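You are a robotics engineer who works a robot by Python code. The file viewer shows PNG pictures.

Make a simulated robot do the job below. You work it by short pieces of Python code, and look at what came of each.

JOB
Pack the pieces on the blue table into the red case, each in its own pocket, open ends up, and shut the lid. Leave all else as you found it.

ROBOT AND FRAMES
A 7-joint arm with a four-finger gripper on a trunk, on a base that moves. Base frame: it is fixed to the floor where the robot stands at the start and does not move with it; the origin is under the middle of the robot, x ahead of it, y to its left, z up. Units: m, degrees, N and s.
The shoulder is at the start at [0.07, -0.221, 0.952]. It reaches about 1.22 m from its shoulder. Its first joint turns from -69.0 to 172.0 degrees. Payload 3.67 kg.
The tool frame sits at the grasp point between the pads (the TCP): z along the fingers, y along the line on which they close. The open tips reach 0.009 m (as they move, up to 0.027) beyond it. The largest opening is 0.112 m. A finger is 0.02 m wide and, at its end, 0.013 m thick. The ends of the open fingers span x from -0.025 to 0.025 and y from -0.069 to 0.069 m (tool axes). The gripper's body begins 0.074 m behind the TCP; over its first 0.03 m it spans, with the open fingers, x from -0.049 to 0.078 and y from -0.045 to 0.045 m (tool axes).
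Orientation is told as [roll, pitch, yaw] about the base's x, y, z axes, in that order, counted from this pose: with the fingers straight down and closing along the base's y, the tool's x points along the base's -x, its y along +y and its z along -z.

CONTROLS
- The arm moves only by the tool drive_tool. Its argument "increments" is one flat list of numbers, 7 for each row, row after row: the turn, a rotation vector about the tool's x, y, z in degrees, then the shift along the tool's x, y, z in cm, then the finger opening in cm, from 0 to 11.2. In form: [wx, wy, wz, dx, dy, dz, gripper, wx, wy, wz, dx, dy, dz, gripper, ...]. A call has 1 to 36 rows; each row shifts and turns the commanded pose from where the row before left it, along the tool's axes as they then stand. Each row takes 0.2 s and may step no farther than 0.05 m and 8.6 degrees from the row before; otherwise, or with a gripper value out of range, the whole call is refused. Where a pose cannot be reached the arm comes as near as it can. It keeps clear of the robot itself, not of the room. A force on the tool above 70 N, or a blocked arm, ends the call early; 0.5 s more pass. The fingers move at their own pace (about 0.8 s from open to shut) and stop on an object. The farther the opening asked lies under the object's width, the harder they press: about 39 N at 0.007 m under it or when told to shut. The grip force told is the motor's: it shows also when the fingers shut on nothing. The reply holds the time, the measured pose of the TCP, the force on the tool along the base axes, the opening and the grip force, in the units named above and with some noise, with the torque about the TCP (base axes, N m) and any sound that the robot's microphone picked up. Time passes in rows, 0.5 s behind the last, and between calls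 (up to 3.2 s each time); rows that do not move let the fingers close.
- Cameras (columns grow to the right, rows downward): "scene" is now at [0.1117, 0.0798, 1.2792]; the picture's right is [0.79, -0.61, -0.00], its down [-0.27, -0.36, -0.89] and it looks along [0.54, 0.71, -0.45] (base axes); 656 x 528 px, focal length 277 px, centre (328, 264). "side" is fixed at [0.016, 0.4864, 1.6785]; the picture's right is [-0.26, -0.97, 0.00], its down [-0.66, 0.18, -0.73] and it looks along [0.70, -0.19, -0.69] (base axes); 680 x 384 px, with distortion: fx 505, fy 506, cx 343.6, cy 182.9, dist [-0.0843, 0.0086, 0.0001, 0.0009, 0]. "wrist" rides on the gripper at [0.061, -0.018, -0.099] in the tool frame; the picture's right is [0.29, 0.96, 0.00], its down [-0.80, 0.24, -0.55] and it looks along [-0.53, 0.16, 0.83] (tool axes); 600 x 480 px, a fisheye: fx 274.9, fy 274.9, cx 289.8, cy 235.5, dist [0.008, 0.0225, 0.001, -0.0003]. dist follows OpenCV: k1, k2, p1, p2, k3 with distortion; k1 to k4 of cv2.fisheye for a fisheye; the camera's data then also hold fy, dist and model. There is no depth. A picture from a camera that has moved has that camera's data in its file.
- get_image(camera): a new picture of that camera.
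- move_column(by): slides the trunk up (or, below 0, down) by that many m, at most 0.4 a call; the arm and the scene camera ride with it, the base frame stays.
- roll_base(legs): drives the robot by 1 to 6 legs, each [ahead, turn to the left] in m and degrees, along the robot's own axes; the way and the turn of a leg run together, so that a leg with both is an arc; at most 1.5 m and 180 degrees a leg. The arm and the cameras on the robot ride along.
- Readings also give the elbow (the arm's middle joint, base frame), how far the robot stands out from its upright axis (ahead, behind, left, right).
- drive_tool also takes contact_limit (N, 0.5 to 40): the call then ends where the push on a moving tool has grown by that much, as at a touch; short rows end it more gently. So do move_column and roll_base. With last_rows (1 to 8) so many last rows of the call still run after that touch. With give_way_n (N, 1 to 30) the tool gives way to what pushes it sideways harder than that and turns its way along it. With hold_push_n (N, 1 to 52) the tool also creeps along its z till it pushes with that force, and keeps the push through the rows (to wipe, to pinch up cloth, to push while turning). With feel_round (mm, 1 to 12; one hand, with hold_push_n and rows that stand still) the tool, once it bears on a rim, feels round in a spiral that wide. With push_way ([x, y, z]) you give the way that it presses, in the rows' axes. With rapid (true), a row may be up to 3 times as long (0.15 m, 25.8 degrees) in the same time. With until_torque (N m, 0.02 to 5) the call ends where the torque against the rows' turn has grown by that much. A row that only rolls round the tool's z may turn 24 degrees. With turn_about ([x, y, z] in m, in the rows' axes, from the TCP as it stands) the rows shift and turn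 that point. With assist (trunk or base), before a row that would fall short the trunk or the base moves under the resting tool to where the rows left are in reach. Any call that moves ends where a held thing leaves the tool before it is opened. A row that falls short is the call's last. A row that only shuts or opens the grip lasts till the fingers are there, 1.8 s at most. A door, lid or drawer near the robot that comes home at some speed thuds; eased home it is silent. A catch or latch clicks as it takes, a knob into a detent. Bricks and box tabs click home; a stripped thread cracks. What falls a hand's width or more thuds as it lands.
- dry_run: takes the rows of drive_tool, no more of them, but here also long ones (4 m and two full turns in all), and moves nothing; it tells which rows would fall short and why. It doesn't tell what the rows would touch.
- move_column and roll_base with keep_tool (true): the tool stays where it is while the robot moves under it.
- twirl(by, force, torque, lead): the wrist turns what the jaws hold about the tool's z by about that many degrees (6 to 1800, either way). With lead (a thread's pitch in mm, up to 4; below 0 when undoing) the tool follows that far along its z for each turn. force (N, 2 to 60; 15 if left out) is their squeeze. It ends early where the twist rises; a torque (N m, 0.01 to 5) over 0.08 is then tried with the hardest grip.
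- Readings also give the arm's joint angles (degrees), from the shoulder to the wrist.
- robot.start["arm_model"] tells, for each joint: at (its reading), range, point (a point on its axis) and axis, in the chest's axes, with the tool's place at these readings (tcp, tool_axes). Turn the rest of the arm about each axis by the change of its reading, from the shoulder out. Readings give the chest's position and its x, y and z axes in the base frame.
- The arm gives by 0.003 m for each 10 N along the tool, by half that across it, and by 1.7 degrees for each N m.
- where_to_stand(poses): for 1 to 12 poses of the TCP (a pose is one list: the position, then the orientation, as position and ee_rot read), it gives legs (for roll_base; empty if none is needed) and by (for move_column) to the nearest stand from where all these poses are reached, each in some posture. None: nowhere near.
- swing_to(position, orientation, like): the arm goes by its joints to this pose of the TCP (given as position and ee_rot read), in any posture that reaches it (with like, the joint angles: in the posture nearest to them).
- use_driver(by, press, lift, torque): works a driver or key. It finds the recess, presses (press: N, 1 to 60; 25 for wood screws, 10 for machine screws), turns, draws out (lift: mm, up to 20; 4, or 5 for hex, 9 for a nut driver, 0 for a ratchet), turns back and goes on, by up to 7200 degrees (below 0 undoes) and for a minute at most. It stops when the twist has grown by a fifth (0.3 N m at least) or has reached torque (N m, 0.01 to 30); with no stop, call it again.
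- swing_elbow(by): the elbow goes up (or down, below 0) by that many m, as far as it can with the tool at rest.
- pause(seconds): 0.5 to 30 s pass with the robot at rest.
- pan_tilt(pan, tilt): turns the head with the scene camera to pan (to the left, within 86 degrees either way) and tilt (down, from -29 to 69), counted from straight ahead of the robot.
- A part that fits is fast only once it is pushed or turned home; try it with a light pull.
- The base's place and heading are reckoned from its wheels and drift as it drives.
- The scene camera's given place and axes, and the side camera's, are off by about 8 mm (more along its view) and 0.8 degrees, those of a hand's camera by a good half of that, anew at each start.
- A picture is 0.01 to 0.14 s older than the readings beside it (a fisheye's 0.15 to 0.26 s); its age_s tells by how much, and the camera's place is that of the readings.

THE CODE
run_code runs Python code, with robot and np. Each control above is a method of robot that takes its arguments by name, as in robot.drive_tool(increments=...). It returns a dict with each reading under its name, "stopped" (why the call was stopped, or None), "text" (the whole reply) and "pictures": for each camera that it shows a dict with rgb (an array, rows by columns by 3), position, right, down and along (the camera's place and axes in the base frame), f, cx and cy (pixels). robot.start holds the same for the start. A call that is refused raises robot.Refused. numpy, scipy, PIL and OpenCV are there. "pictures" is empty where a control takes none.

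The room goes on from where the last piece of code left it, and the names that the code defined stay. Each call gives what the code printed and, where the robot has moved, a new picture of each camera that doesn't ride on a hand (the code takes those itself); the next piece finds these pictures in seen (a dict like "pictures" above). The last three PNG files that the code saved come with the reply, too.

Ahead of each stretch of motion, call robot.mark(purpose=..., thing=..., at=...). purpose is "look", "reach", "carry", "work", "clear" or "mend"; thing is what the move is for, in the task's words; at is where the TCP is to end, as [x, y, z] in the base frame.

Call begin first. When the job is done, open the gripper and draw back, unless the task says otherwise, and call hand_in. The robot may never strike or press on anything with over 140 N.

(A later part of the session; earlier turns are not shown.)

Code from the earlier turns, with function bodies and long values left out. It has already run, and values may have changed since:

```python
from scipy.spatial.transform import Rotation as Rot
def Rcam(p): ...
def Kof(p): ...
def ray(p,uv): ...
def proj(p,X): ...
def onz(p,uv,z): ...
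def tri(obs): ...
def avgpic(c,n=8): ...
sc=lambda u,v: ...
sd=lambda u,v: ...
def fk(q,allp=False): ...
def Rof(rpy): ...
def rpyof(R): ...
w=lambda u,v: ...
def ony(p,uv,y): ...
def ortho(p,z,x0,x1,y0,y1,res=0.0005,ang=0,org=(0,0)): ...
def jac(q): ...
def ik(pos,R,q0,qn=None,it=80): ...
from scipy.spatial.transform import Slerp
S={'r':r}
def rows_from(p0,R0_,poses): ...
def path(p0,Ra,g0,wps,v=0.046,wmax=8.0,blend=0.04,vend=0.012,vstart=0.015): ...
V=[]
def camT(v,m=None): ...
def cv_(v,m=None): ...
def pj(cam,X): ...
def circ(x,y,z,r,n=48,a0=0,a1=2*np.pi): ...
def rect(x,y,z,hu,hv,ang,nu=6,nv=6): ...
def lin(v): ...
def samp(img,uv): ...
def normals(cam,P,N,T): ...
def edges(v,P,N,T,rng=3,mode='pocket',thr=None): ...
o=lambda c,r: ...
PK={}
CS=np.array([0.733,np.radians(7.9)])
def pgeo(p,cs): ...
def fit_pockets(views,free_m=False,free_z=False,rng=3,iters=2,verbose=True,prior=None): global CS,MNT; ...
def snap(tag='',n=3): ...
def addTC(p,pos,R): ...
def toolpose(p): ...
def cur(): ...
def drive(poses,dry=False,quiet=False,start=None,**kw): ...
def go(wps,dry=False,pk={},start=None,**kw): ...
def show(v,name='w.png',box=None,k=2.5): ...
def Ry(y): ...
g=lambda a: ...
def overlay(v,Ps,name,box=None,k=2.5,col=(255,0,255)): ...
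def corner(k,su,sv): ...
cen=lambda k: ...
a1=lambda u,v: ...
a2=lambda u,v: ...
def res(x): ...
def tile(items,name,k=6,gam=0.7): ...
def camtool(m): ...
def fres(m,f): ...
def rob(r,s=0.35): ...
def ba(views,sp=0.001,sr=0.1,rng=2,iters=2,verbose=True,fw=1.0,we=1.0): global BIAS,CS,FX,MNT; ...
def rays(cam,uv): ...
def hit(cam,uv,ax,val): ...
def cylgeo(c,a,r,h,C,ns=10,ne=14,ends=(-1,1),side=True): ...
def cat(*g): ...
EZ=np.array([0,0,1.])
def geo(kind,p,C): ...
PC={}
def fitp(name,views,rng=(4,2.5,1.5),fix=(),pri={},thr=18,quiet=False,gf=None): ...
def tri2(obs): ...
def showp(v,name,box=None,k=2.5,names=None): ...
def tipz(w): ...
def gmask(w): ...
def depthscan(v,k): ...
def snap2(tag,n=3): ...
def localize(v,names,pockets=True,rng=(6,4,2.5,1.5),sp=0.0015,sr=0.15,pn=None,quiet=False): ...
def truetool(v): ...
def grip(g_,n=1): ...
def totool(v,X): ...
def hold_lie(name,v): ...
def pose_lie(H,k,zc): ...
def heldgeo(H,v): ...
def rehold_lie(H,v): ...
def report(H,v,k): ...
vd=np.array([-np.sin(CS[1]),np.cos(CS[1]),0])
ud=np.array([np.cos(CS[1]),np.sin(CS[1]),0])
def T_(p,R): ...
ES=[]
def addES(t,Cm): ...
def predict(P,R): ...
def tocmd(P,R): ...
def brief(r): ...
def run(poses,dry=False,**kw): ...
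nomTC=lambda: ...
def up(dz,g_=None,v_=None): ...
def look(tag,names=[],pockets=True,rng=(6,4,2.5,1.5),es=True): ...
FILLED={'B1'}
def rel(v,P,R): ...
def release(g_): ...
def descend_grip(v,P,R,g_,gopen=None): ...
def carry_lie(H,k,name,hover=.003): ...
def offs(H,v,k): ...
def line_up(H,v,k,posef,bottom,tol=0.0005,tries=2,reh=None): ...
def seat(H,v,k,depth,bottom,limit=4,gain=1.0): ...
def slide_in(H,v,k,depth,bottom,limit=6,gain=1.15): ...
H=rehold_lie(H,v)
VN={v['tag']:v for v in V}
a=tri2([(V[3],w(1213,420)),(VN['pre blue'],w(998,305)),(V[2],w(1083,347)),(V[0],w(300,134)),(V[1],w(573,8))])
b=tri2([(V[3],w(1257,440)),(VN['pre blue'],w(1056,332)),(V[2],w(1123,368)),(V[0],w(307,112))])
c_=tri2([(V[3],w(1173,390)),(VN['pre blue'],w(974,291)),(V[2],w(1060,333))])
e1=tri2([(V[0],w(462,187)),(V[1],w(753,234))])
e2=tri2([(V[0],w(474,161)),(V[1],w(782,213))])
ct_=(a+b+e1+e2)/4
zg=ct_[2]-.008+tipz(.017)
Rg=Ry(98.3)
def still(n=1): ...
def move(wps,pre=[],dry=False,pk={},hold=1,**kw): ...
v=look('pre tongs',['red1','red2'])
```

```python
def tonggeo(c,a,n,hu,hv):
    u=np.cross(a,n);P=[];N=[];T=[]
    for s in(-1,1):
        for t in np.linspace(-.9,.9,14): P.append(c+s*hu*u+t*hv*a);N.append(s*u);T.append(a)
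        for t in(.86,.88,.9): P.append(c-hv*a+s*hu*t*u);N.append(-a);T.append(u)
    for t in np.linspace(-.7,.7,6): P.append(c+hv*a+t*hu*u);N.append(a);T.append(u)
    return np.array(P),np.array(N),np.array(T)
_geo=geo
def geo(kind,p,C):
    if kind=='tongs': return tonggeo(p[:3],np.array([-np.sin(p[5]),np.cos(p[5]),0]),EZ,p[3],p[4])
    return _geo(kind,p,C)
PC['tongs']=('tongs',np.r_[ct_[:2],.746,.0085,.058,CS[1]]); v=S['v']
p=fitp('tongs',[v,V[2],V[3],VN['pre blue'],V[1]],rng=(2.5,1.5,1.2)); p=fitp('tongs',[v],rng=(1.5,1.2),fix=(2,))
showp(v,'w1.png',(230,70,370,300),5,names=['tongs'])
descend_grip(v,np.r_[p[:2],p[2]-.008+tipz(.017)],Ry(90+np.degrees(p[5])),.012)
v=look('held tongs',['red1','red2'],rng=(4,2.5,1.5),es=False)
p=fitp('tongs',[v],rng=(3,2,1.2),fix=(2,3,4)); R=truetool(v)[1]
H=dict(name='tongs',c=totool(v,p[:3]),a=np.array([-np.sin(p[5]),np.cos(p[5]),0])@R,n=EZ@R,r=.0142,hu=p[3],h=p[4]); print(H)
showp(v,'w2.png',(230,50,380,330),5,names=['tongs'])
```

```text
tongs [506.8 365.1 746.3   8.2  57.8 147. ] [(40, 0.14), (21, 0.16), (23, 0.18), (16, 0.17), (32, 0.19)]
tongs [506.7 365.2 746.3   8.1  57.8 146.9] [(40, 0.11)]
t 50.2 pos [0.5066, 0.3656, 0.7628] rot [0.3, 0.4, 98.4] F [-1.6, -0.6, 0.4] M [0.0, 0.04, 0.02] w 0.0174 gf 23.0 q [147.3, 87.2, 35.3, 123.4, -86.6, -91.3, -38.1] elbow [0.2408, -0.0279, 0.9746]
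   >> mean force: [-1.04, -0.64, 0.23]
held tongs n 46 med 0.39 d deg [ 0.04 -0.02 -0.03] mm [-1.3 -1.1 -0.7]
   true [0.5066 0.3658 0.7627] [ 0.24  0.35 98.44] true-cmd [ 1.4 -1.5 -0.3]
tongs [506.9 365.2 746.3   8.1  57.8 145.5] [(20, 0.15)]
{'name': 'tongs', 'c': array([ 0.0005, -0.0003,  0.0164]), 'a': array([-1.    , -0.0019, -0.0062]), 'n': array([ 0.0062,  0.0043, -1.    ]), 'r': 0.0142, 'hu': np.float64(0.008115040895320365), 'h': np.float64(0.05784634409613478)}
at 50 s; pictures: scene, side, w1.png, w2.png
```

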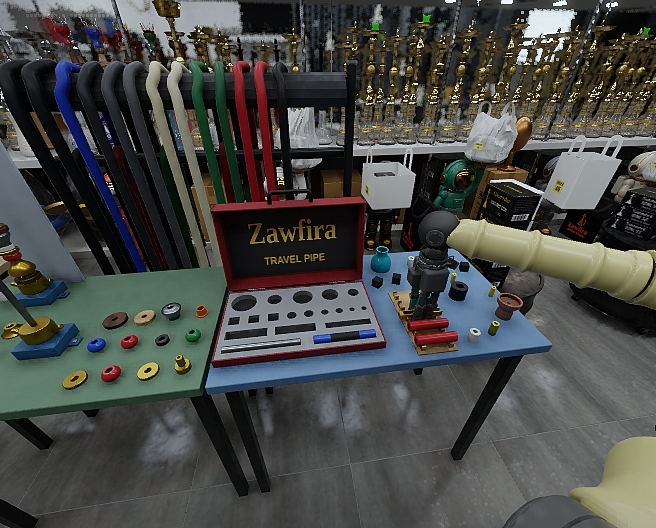

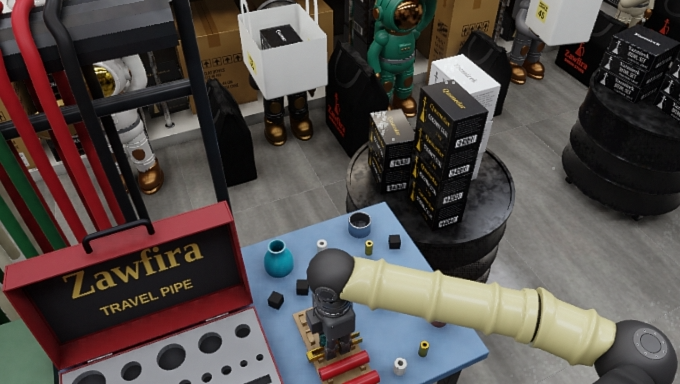

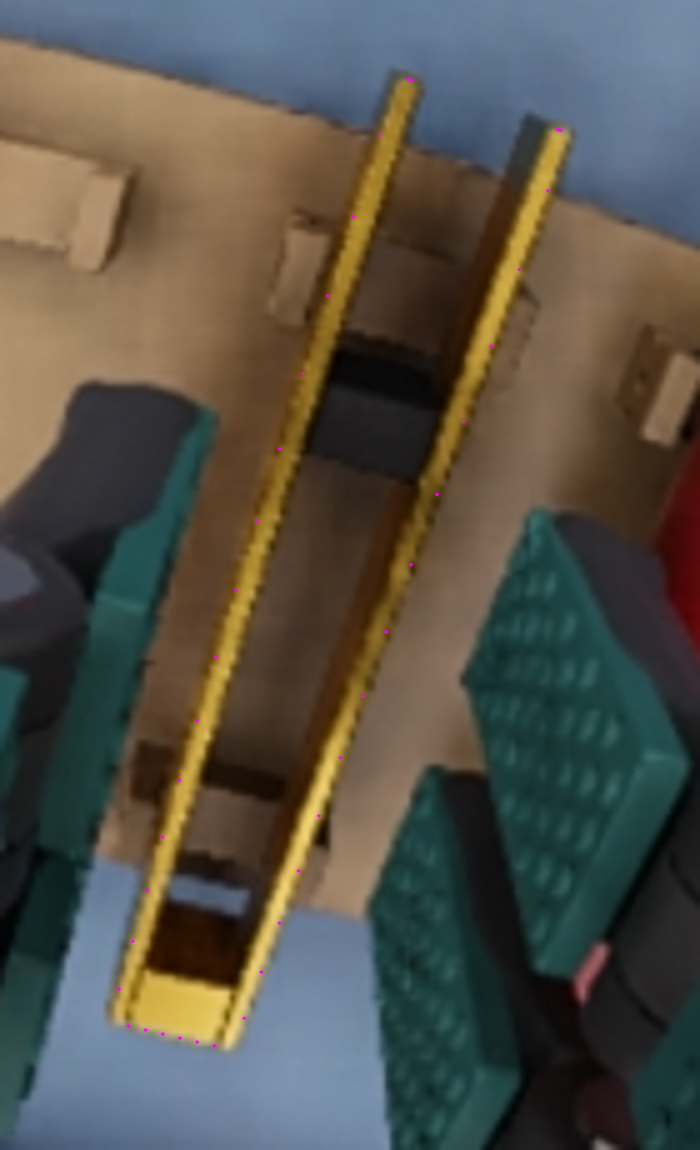

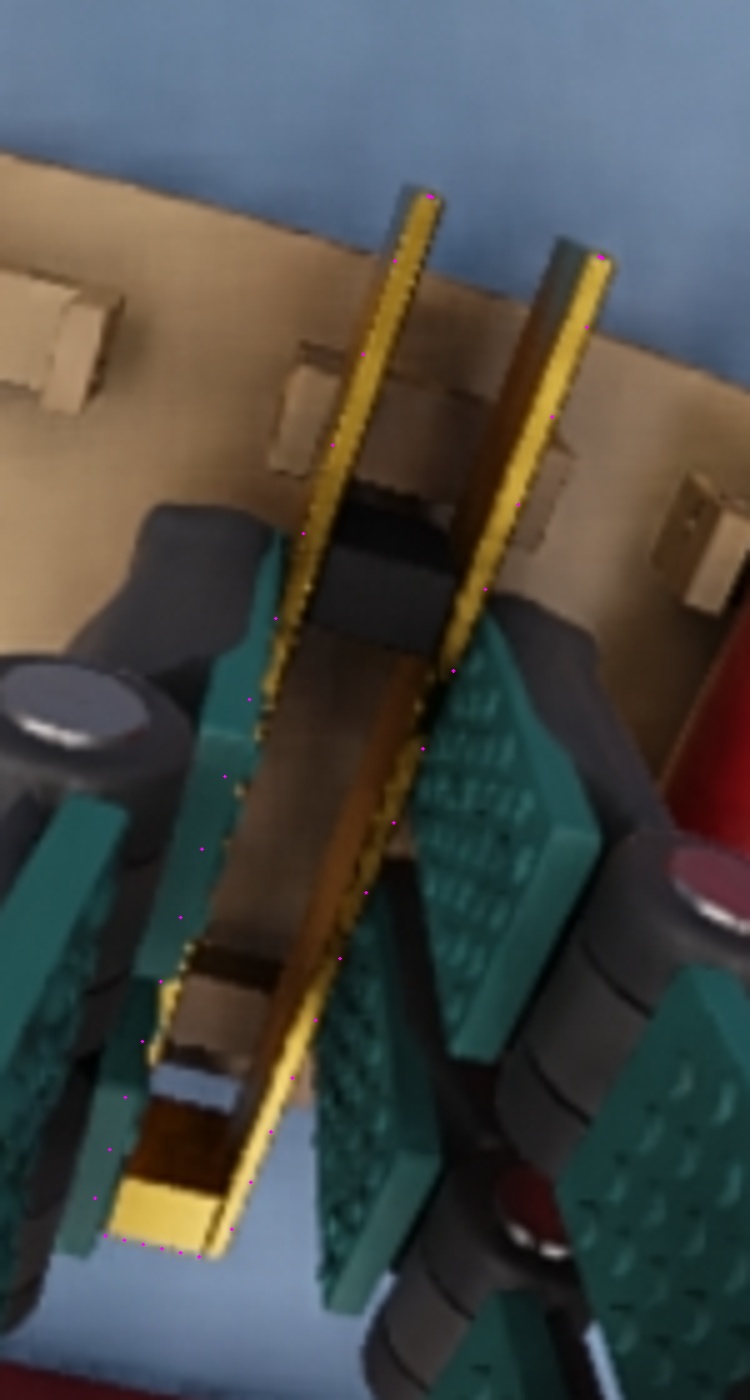

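```python
ES_old=list(ES); ES.clear()
def es(pos,yaw,e,w_=(0,0,0)): ES.append((np.array(pos),yaw,np.array(e)/1000,np.radians(w_)))
wm=np.degrees(np.mean([e[3] for e in ES_old[2:]],0)); print('mean turn error',wm,np.degrees([e[3] for e in ES_old]))
es([.595,.379,.763],98,(1.4,-2.0,.6),wm); es([.391,.765,.775],98,(4.1,-1.2,.5),wm); es([.552,.373,.765],98,(2.4,-.4,.9),wm); es([.42,.572,.775],98,(3.6,-1.3,.9),wm); addES(truetool(v),S['C'])
def rel(v,P,R,al=.25):
    t=truetool(v); Pc,Rc=tocmd(P,R); Pn=S['C'][0]+(P-t[0]); Rn=R@t[1].T@S['C'][1]
    return al*Pn+(1-al)*Pc, Slerp([0,1],Rot.from_matrix([Rc,Rn]))(al).as_matrix()
def pose_tongs(H,k,zc):
    Rw=np.c_[vd,EZ,np.cross(vd,EZ)]; a=H['a']/np.linalg.norm(H['a']); n=H['n']-a*(a@H['n']); n/=np.linalg.norm(n)
    R=Rw@np.c_[a,n,np.cross(a,n)].T; return np.r_[PK[k][:2],zc]-R@H['c'],R
def rehold_tongs(H,v):
    pt,R=truetool(v)
    def gf(p,C):
        a=np.array([-1,p[2],H['a'][2]]);a/=np.linalg.norm(a); return tonggeo(pt+R@np.r_[p[:2],H['c'][2]],R@a,R@H['n'],H['hu'],H['h'])
    PC['_h']=('x',np.r_[H['c'][:2],H['a'][1]]); p=fitp('_h',[v],rng=(1.5,1.2),gf=gf,pri={1:(H['c'][1],.0003),2:(H['a'][1],.003)}); del PC['_h']
    return dict(H,c=np.r_[p[:2],H['c'][2]],a=np.array([-1,p[2],H['a'][2]]))
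def carry(H,k,name,posef,bottom,reh,hover=.0025,lift=.05,via=[],app=.04):
    P,R=posef(H,k,CS[0]+bottom+hover); g_=S['g']
    robot.mark(purpose='carry',thing=name,at=list(P-[0,0,hover+.008]))
    move([up(lift)]+via+[(P+[0,0,app],R,g_),(P+[0,0,.012],R,g_),(P,R,g_,.003)],hold=1)
    v=look('over '+k,es=False); H=reh(H,v); report(H,v,k); return H,v
H,v=carry(H,'A3','gold tongs',pose_tongs,.0142,rehold_tongs)
overlay(v,[pgeo(PK[k],CS)[0] for k in PK],'w1.png')
```

```text
mean turn error [ 0.0308 -0.1801 -0.2032] [[-0.1388 -0.1664 -0.3491]
 [ 0.042   0.1267 -0.131 ]
 [ 0.2481 -0.057  -0.2654]
 [-0.043  -0.1166 -0.1607]
 [-0.1285 -0.3167 -0.181 ]
 [-0.1532 -0.4565 -0.288 ]
 [-0.0311 -0.1186  0.0867]
 [ 0.0544 -0.0481 -0.303 ]
 [ 0.2689 -0.1469 -0.3111]]
t 53.1 pos [0.4662, 0.5594, 0.7762] rot [0.3, 0.4, 98.4] F [-0.8, -0.2, -0.8] M [-0.01, -0.01, -0.02] w 0.0174 gf 22.6 q [135.5, 59.8, 41.7, 126.4, -76.3, -72.8, -18.0] elbow [0.3523, 0.1159, 1.1368]
over A3 n 187 med 0.09 d deg [ 0.06 -0.03 -0.01] mm [-1.7 -0.8  0.1]
   true [0.4652 0.5592 0.7762] [ 0.3   0.3  98.39] true-cmd [ 2.7 -1.6  1. ]
_h [ 0.6 -0.3 -1.8] [(20, 0.17)]
held vs A3 : du -0.97 dv -0.28 mm, middle over foam 16.8 mm axis [0.0006 1.     0.0009]
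at 53 s; pictures: scene, side, w1.png
```

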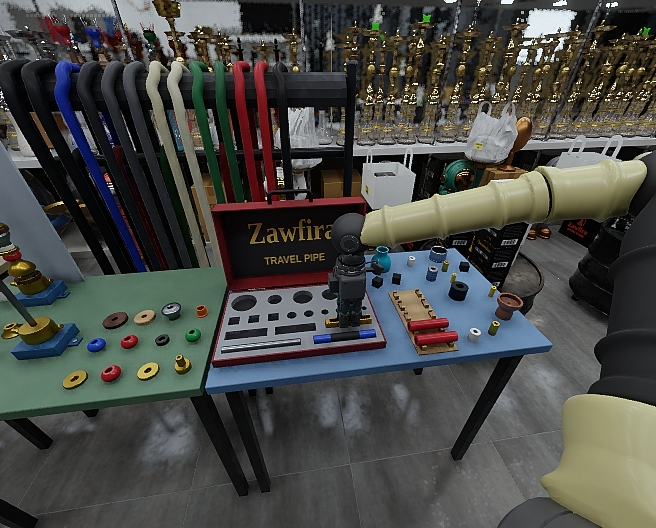

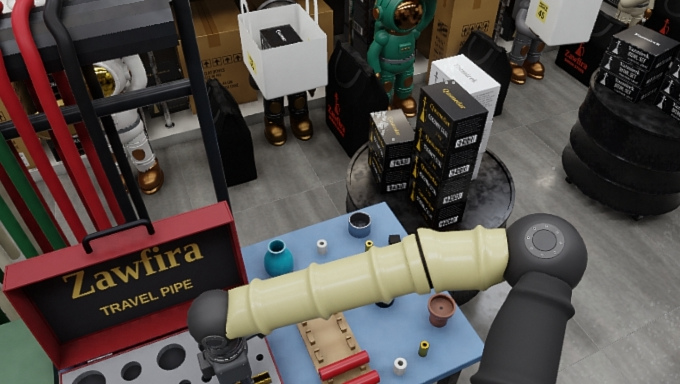

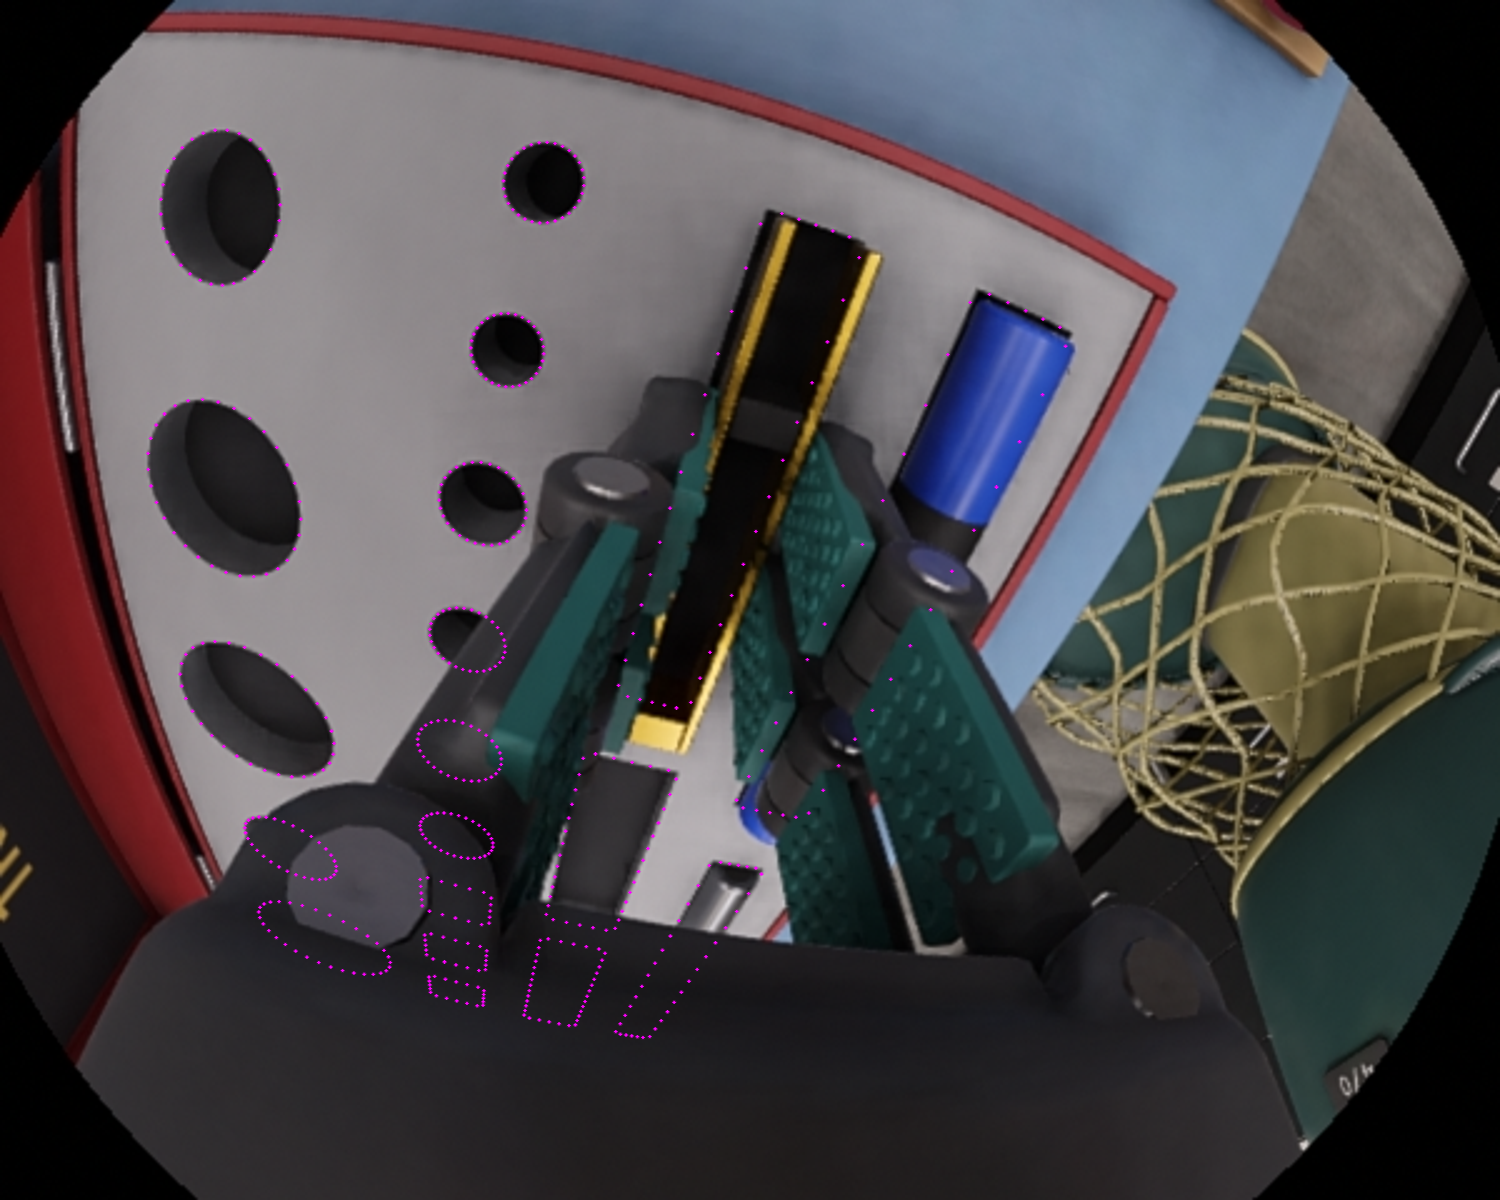

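```python
def seat(H,v,k,depth,bottom,limit=4,gain=1.0):
    d,h=offs(H,v,k); gap=h-bottom; dz=gap+depth+.002; p0,R=S['C']; p1=p0-d*gain; n=int(np.ceil((dz-gap-.001)/.003))
    zs=[gap*.15,gap*.4,gap*.75,gap+.001] if np.linalg.norm(d)>.0005 else [gap*.5,gap+.001]
    zs+=[gap+.001+(dz-gap-.001)*(i+1)/n for i in range(n)]
    run([(p1-[0,0,z],R,S['g']) for z in zs],contact_limit=limit)
    return look('in '+k,rng=(4,2.5,1.5),es=False)
def state(H,v,k,bottom):
    report(H,v,k); d,h=offs(H,v,k); t=truetool(v)[0][2]-tipz(S['r']['width'])-CS[0]; print('   depth in pocket %.1f mm, tips over foam %.1f mm'%((bottom-h)*1000,t*1000)); return bottom-h
v=seat(H,v,'A3',.0035,.0142,gain=.9); H=rehold_tongs(H,v); state(H,v,'A3',.0142)
show(v,'w1.png',(200,50,450,350),3)
```

```text
t 55.0 pos [0.4672, 0.5589, 0.77] rot [0.3, 0.3, 98.4] F [-1.1, -0.3, 1.3] M [0.06, -0.01, -0.05] w 0.0174 gf 23.2 q [135.2, 59.7, 41.4, 126.2, -76.7, -72.2, -18.0] elbow [0.3582, 0.1161, 1.1344]
   >> stopped in row 6: the force on the tool changed by as much as was asked; the commanded pose now lies on the row's line, as far along as the tool got
in A3 n 184 med 0.11 d deg [-0.02 -0.05  0.06] mm [ 0.7 -1.3 -0.3]
   true [0.4671 0.56   0.7715] [ 0.26  0.23 98.37] true-cmd [ 3.7 -1.2  0.9]
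_h [ 0.7 -0.3 -1.6] [(20, 0.14)]
held vs A3 : du 1.02 dv 0.21 mm, middle over foam 12.0 mm axis [0.0007 1.     0.0021]
   depth in pocket 2.2 mm, tips over foam 1.3 mm
at 55 s; pictures: scene, side, w1.png
```

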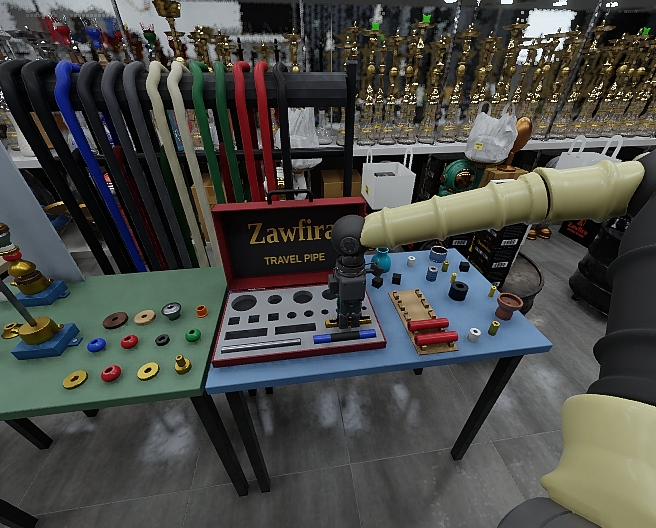

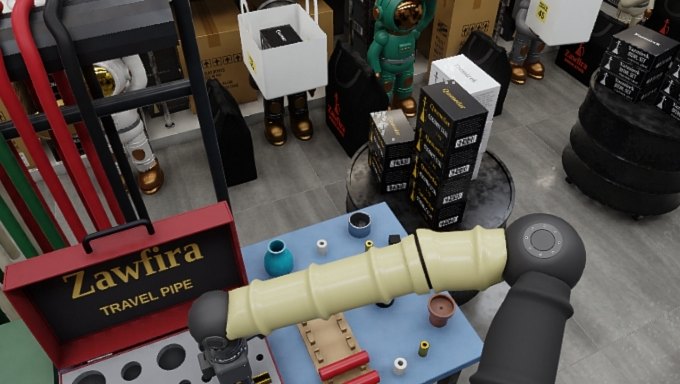

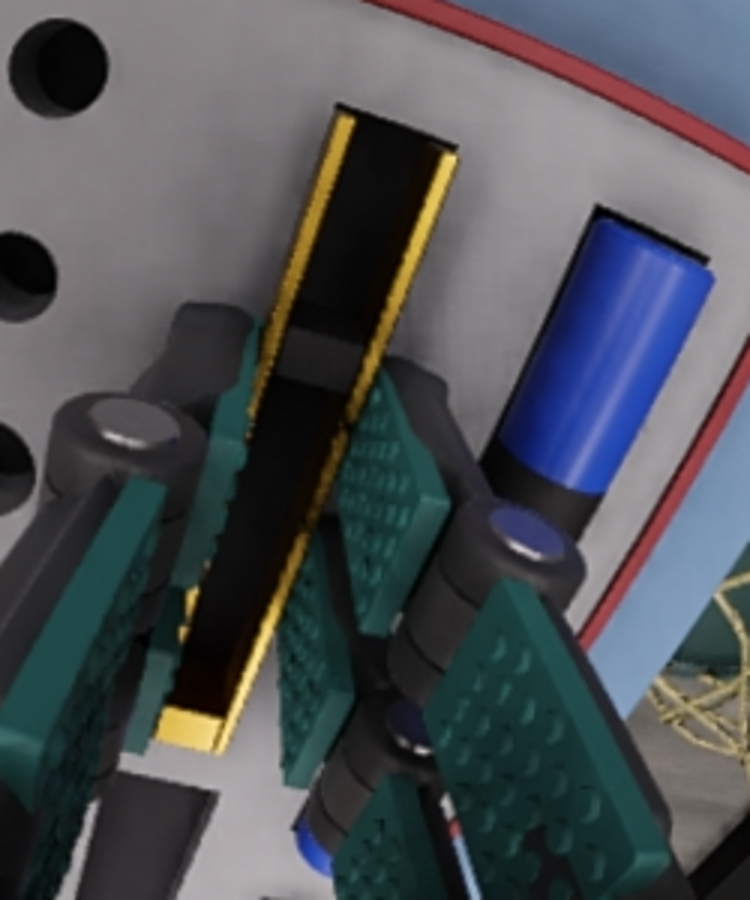

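```python
def note_eq(v): 
    t=truetool(v); e=t[0]-S['C'][0]; e[2]=predict(*t)[0][2]; ES.append((t[0].copy(),rpyof(t[1])[2],e,Rot.from_matrix(t[1]@S['C'][1].T).as_rotvec()))
note_eq(v); FILLED.add('A3')
def let_go(name,g_):
    robot.mark(purpose='clear',thing=name,at=list(truetool(S['v'])[0]+[0,0,.03])); run([(S['C'][0],S['C'][1],g_)])
let_go('gold tongs',.027)
p=fitp('red1',[V[0],V[1],V[2],V[3],VN['pre blue']],rng=(1.5,1.2)); zg=p[2]-.0035+tipz(.025); Rg=Ry(90+np.degrees(p[5]))
robot.mark(purpose='reach',thing='first red tube',at=[p[0],p[1],zg])
move([up(.05),([p[0],p[1],zg+.05],Rg,.034),([p[0],p[1],zg+.02],Rg,.034)])
v=look('pre red1',['red1','red2'],es=False); showp(v,'w1.png',names=['red1','red2'])
```

```text
t 55.5 pos [0.4673, 0.5586, 0.7703] rot [0.3, 0.1, 98.5] F [-0.8, 1.1, 1.3] M [0.03, -0.01, 0.06] w 0.0266 gf 0.0 q [135.2, 59.8, 41.4, 126.2, -76.7, -72.2, -18.1] elbow [0.3548, 0.1148, 1.135]
   >> mean force: [-0.61, 0.05, 1.29]
red1 [462.3 358.5 744.3  12.1  49.5 147. ] [(48, 0.09), (28, 0.08), (33, 0.23), (28, 0.24), (26, 0.2)]
t 57.5 pos [0.4624, 0.3581, 0.79] rot [0.0, -0.2, 98.4] F [-0.6, -0.6, -0.3] M [-0.01, 0.0, -0.03] w 0.0343 gf 0.1 q [149.8, 93.6, 40.0, 129.0, -86.2, -99.3, -35.9] elbow [0.2107, -0.0468, 0.9347]
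pre red1 n 106 med 0.17 d deg [-0.13  0.01  0.01] mm [-0.2 -0.3  2.5]
   true [0.4623 0.3579 0.7941] [-0.11 -0.41 98.5 ] true-cmd [ 1.5 -2.   5.9]
at 57 s; pictures: scene, side, w1.png
```

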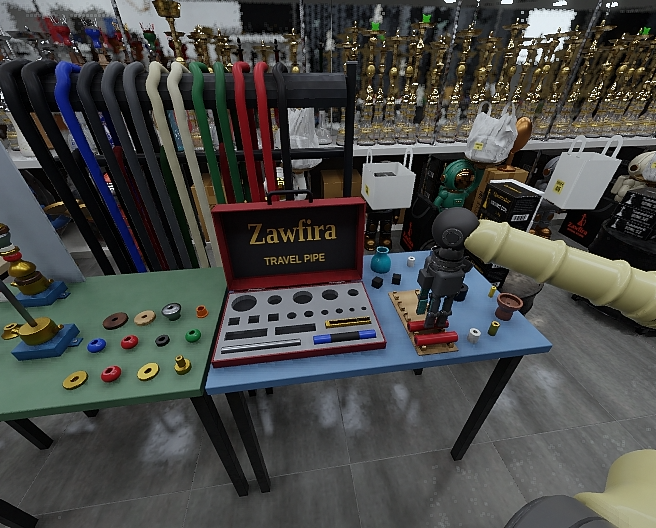

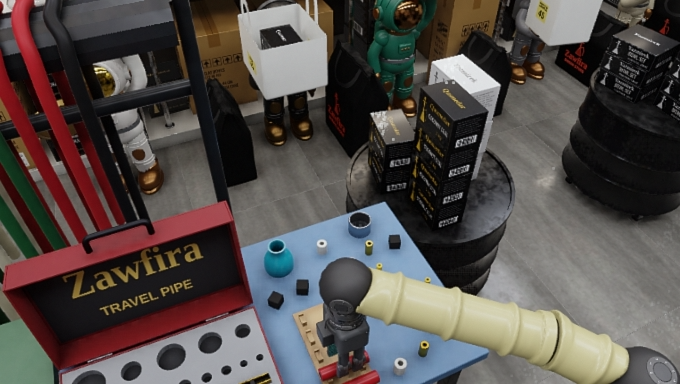

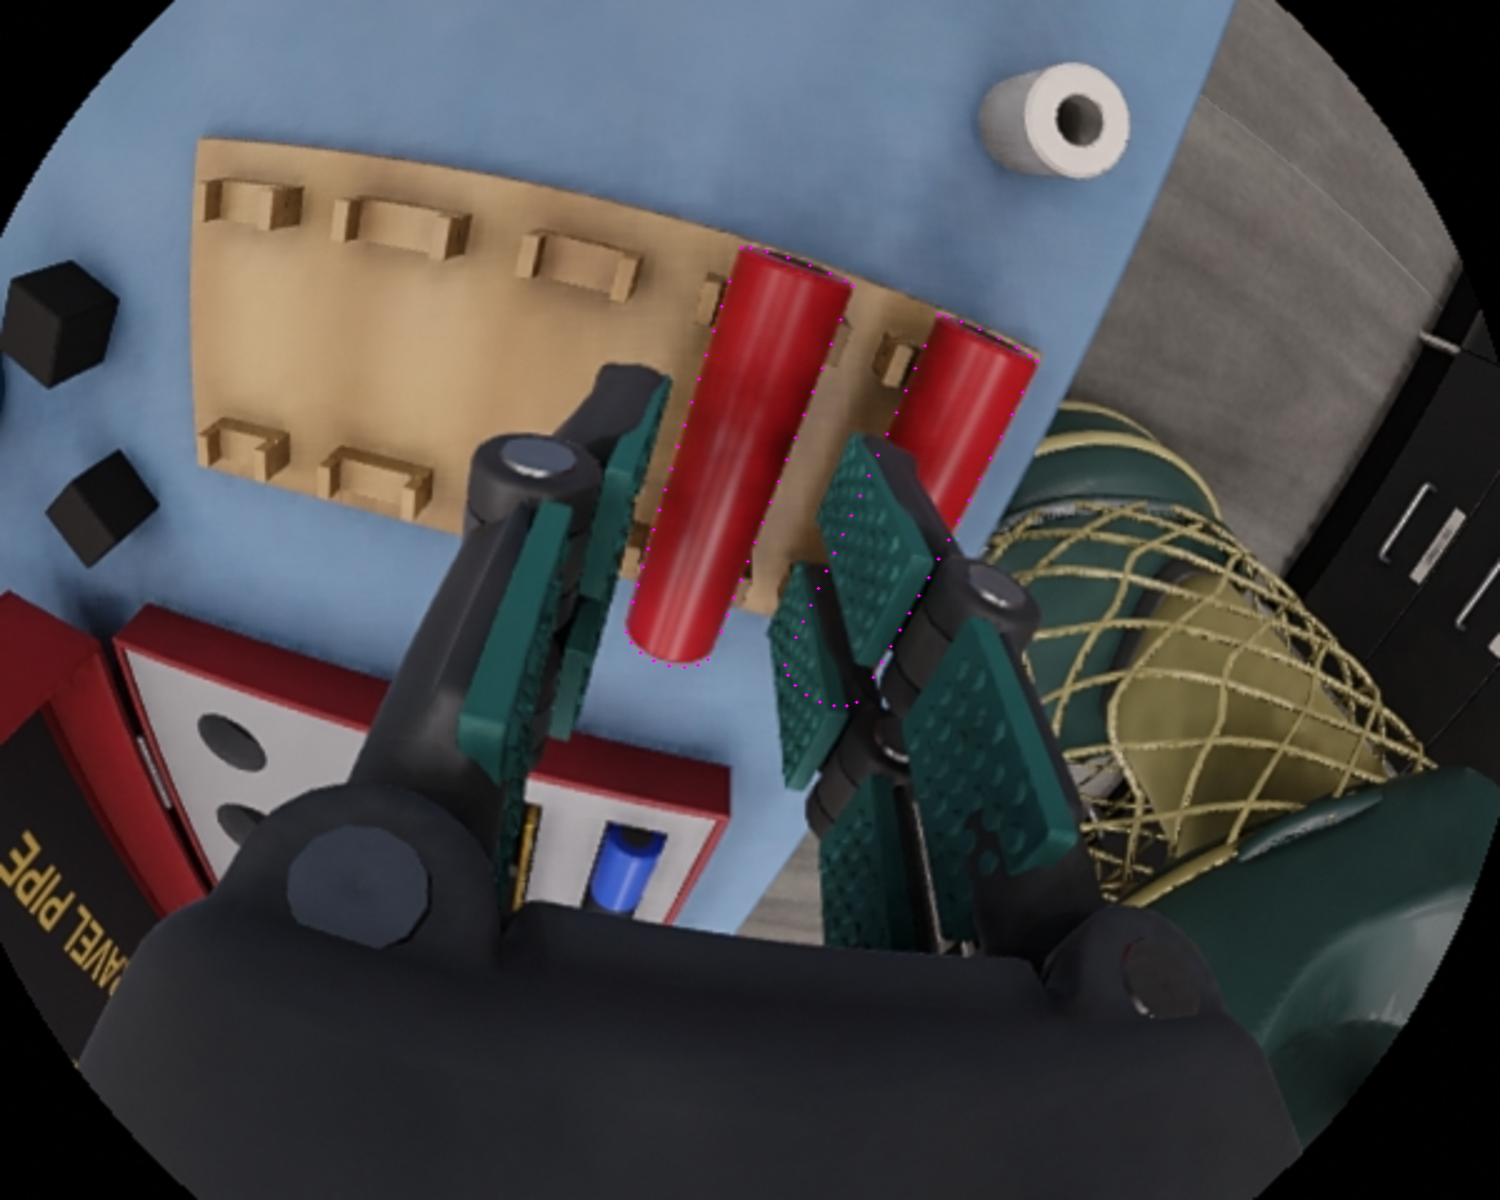

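```python
def descend_grip(v,P,R,g_,gopen=None,al=.2):
    Pc,Rc=rel(v,P,R,al); Pc[2]=tocmd(P,R)[0][2]; p0,R0_=S['C']; go_=S['g'] if gopen is None else gopen
    mid=np.r_[Pc[:2],p0[2]+(Pc[2]-p0[2])*.4]
    rows=path(p0,R0_,S['g'],[(mid,Rc,go_),(Pc,Rc,go_)],vend=.002,vstart=.006,v=.012,blend=.005)+[(Pc,Rc,go_),(Pc,Rc,g_)]
    return run(rows)
def pick_lie(nm,others,name,k):
    p=PC[nm][1]; descend_grip(S['v'],np.r_[p[:2],p[2]-.0035+tipz(2*p[3])],Ry(90+np.degrees(p[5])),2*p[3]-.004)
    v=look('held '+nm,others,rng=(4,2.5,1.5),es=False); H=hold_lie(nm,v)
    assert S['r']['gripper_force']>10 and S['r']['width']>2*p[3]-.003
    return carry(H,k,name,pose_lie,H['r'],rehold_lie)
H,v=pick_lie('red1',['red2'],'first red tube','A1')
overlay(v,[pgeo(PK[k],CS)[0] for k in PK]+[heldgeo(H,v)[0]],'w1.png'); print('predicted eq',predict(*truetool(v))[0]*1000)
```

```text
t 59.2 pos [0.4634, 0.358, 0.77] rot [0.1, -0.2, 98.4] F [0.5, -0.1, -0.7] M [-0.01, -0.02, -0.02] w 0.0247 gf 23.5 q [148.4, 93.9, 38.6, 129.1, -88.0, -97.4, -36.1] elbow [0.2107, -0.0478, 0.9275]
   >> mean force: [0.26, 0.23, 0.19]
held red1 n 54 med 0.09 d deg [-0.07 -0.01  0.  ] mm [-1.8 -1.3  0.7]
   true [0.4636 0.3574 0.7701] [ 0.02 -0.18 98.52] true-cmd [ 2.7 -2.7  1.8]
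red1 [463.7 358.3 744.3  12.1  49.5 143. ] [(24, 0.11)]
in hand mm [-0.818  -0.3284 25.7476] [-1.     -0.0058  0.0032]
t 63.4 pos [0.4293, 0.8091, 0.7832] rot [0.1, -0.1, 98.4] F [0.4, -0.6, -0.6] M [0.03, 0.02, 0.0] w 0.0242 gf 22.5 q [124.3, 30.8, 54.5, 114.1, -67.9, -64.9, -4.1] elbow [0.4309, 0.3677, 1.1958]
over A1 n 112 med 0.07 d deg [0.05 0.08 0.15] mm [ 1.6 -0.1  0. ]
   true [0.4312 0.809  0.7826] [-0.02 -0.07 98.44] true-cmd [ 5.5 -1.1 -0.3]
_h [-0.2 -0.4 25.8  2.8 -3.6 49.2] [(23, 0.2)]
held vs A1 : du 1.49 dv -0.76 mm, middle over foam 13.8 mm axis [-0.0007 -1.      0.0024]
predicted eq [ 4.0931 -1.2005  0.5037]
at 63 s; pictures: scene, side, w1.png
```

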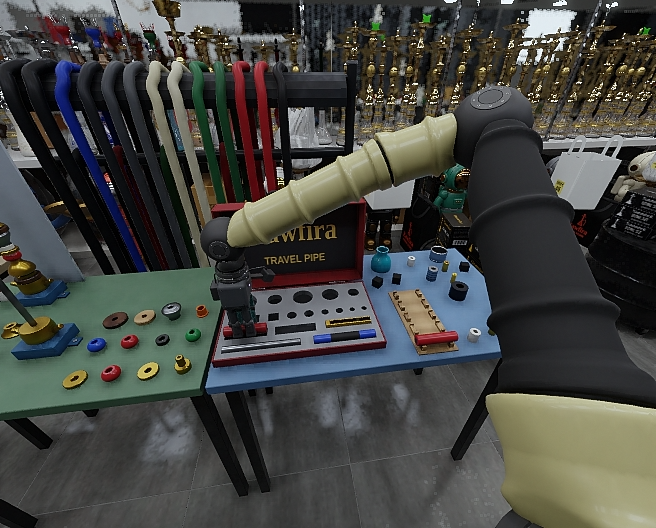

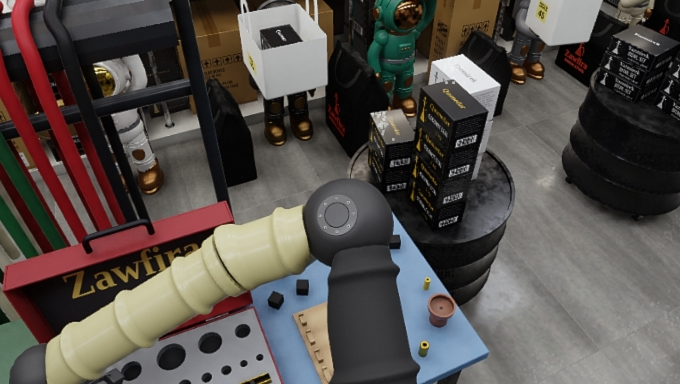

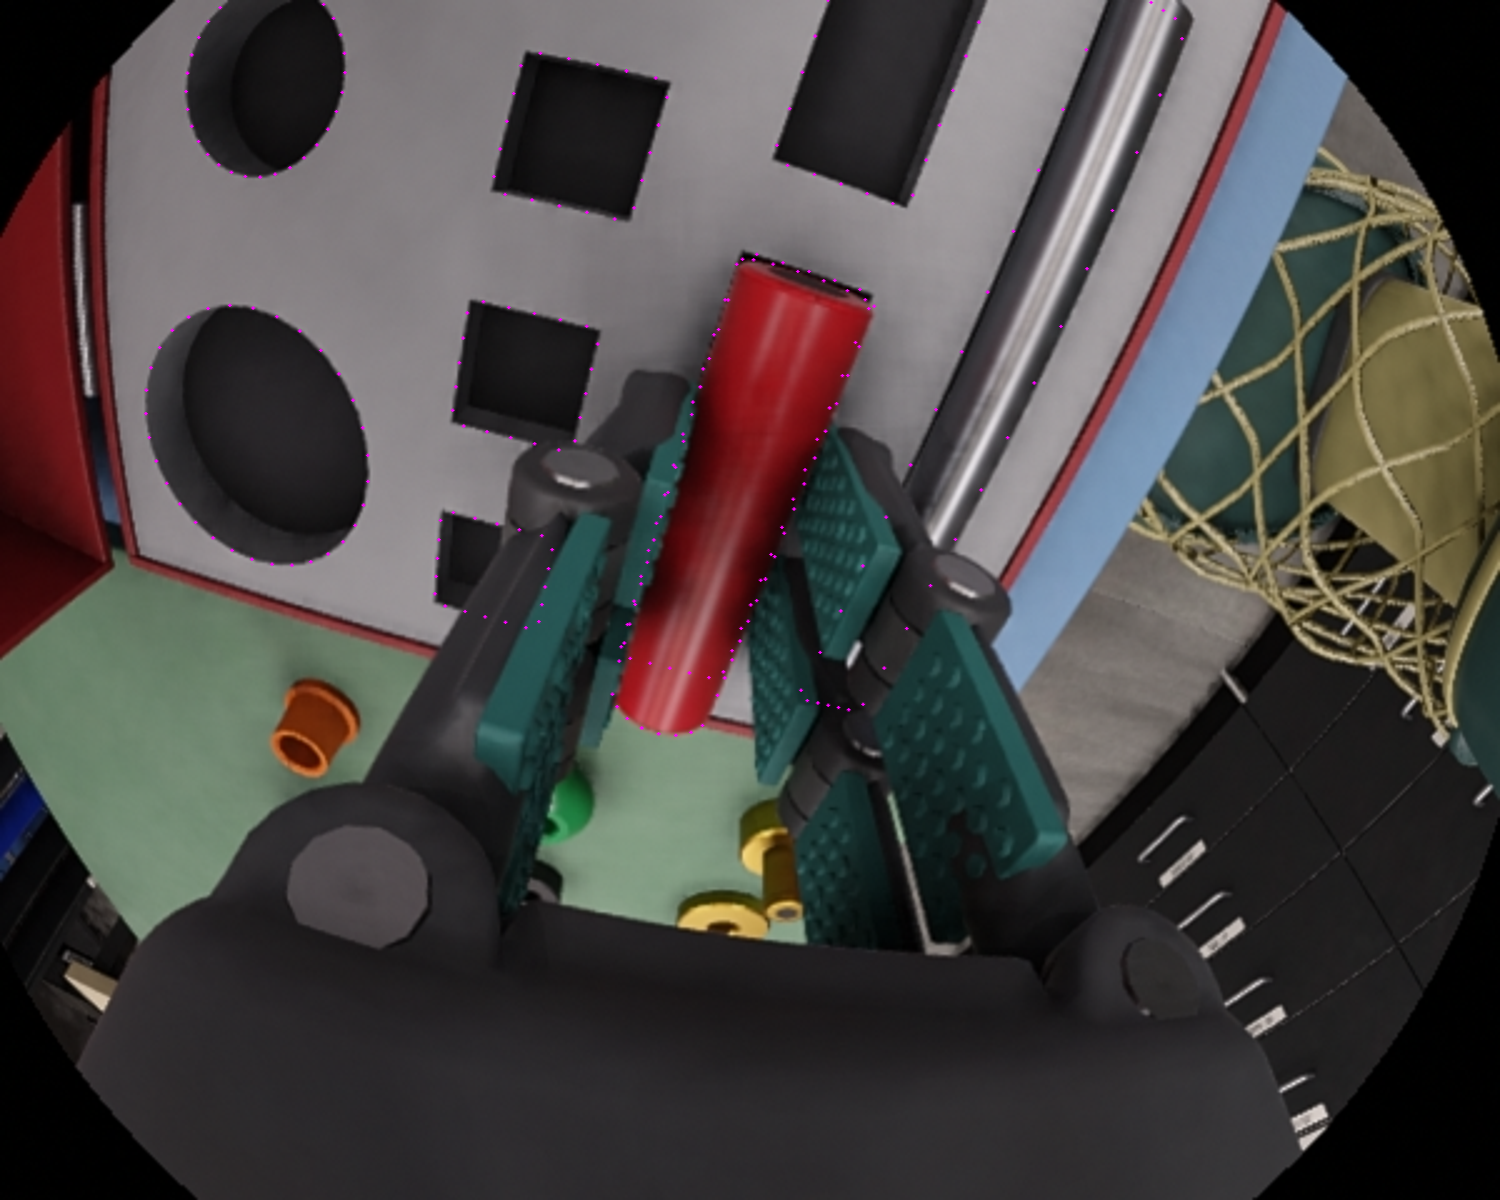

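```python
overlay(v,[pgeo(PK['A1'],CS)[0],heldgeo(H,v)[0]],'w1.png',(275,85,365,160),12)
overlay(v,[heldgeo(H,v)[0]],'w2.png',(230,245,310,305),12)
overlay(V[-2],[heldgeo(H,V[-2])[0]],'w3.png',(275,85,365,160),12)
```

```text
at 63 s; pictures: w1.png, w2.png, w3.png
```

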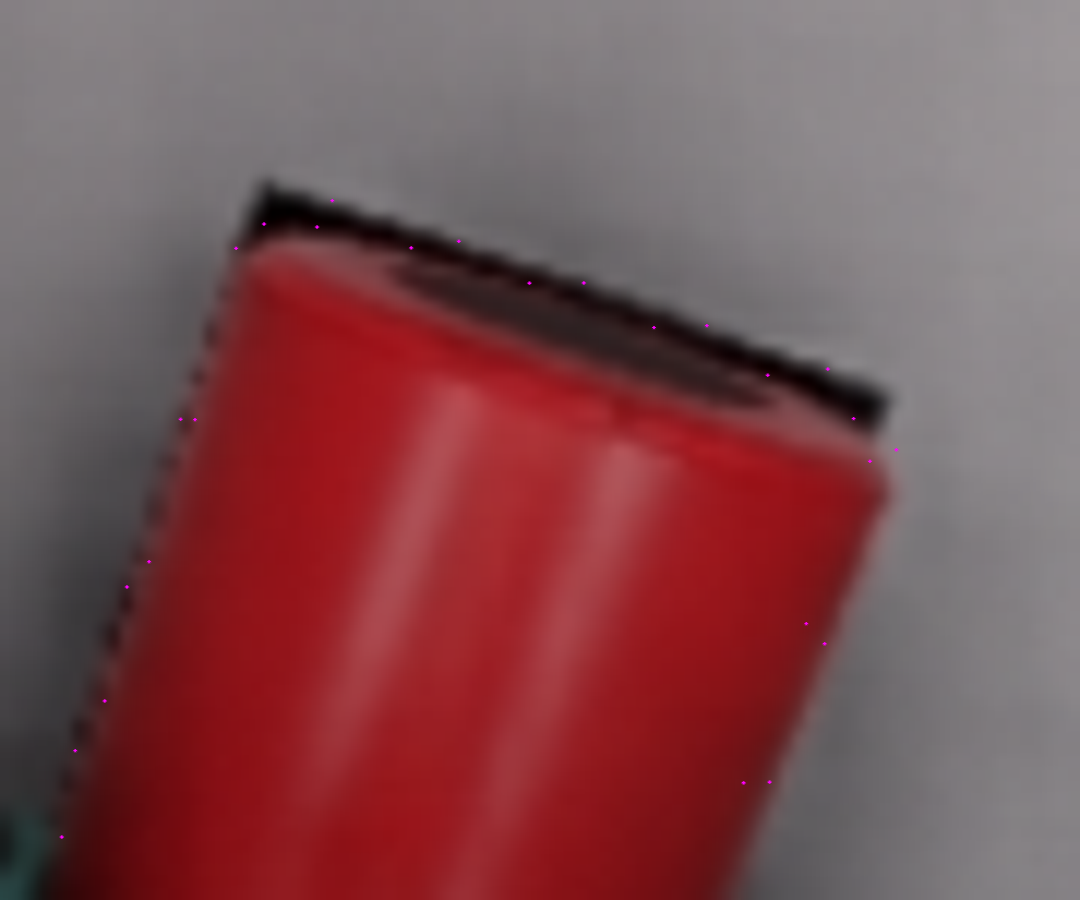

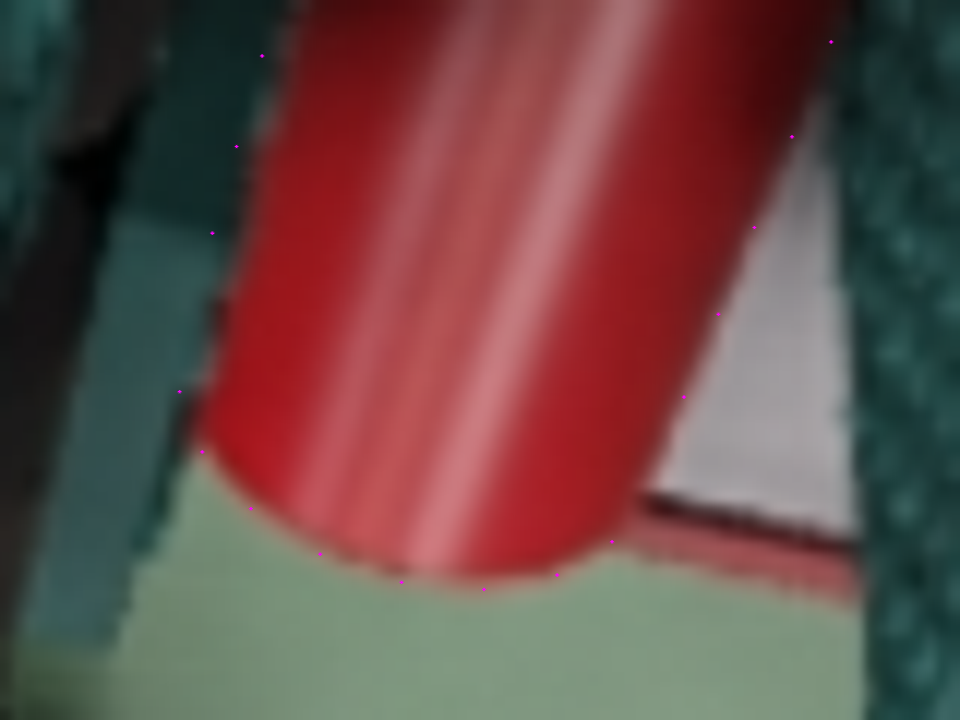

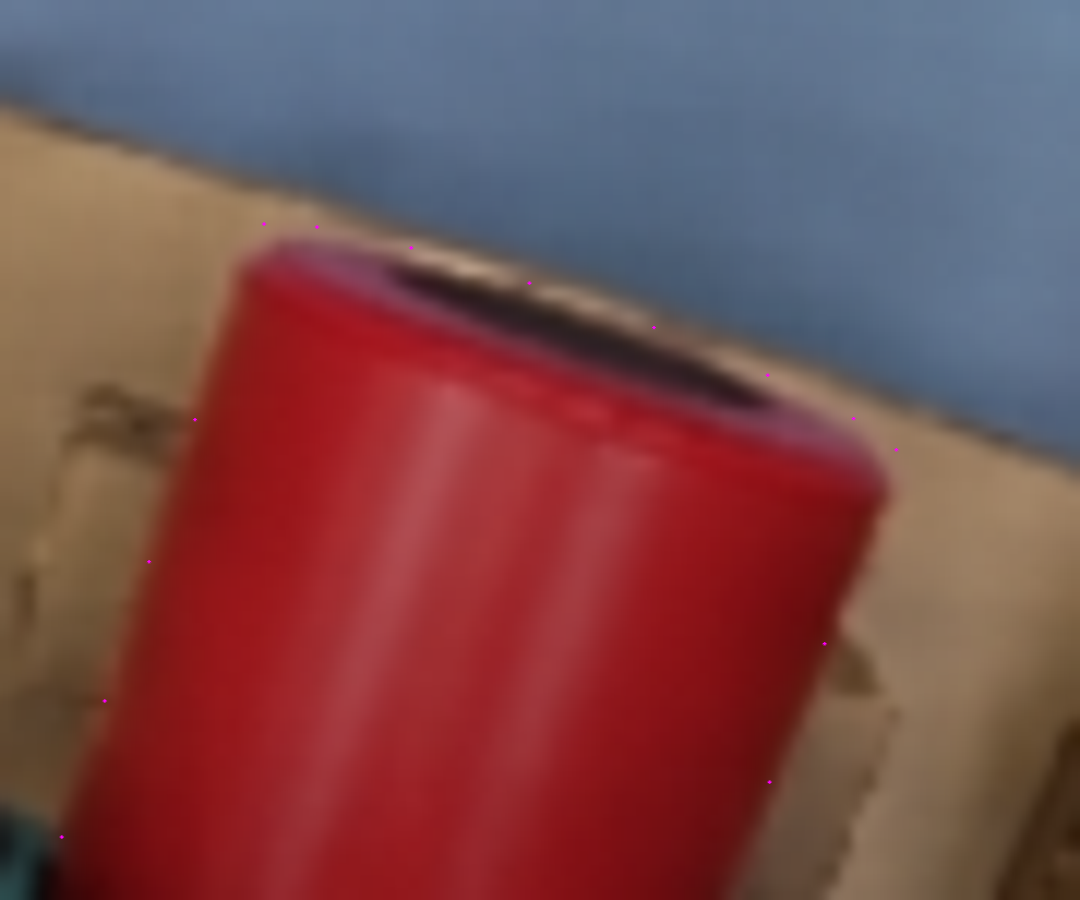

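```python
def seat(H,v,k,depth,bottom,limit=4,al=.25,extra=.002):
    d,h=offs(H,v,k); t=truetool(v); tr=(t[0]-S['C'][0])-predict(*t)[0]; tr[2]=0; d=d-(1-al)*tr
    gap=max(h-bottom,0); dz=gap+depth+extra; p0,R=S['C']; p1=p0-d; n=int(np.ceil((dz-gap-.001)/.003))
    zs=[gap*.15,gap*.4,gap*.75,gap+.001] if max(np.linalg.norm(d),np.linalg.norm(tr))>.0006 else [gap*.5,gap+.001]
    zs+=[gap+.001+(dz-gap-.001)*(i+1)/n for i in range(n)]; print('   correction',np.round(-d*1000,2))
    run([(p1-[0,0,z],R,S['g']) for z in zs],contact_limit=limit)
    return look('in '+k,rng=(4,2.5,1.5),es=False)
H['c'][0]=-.00115; report(H,v,'A1')
v=seat(H,v,'A1',.0095,H['r'],limit=5); state(H,v,'A1',H['r'])
show(v,'w1.png',(200,50,450,350),3)
```

```text
held vs A1 : du 1.49 dv 0.20 mm, middle over foam 13.8 mm axis [-0.0007 -1.      0.0024]
   correction [-0.39 -0.32 -0.  ]
t 65.7 pos [0.4307, 0.8098, 0.771] rot [0.1, -0.2, 98.4] F [-0.7, 0.0, 0.4] M [0.0, 0.02, -0.05] w 0.0242 gf 22.8 q [123.7, 30.5, 53.7, 114.2, -68.5, -63.9, -3.7] elbow [0.4346, 0.3698, 1.1897]
   >> stopped in row 8: the force on the tool changed by as much as was asked; the commanded pose now lies on the row's line, as far along as the tool got
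in A1 n 111 med 0.08 d deg [0.04 0.04 0.11] mm [ 0.8 -1.1 -1.1]
   true [0.4303 0.8091 0.7719] [ 0.01 -0.09 98.43] true-cmd [ 5.  -0.6  0.5]
held vs A1 : du 0.64 dv 0.47 mm, middle over foam 3.0 mm axis [-0.0009 -1.      0.0021]
   depth in pocket 9.1 mm, tips over foam 1.5 mm
at 66 s; pictures: scene, side, w1.png
```

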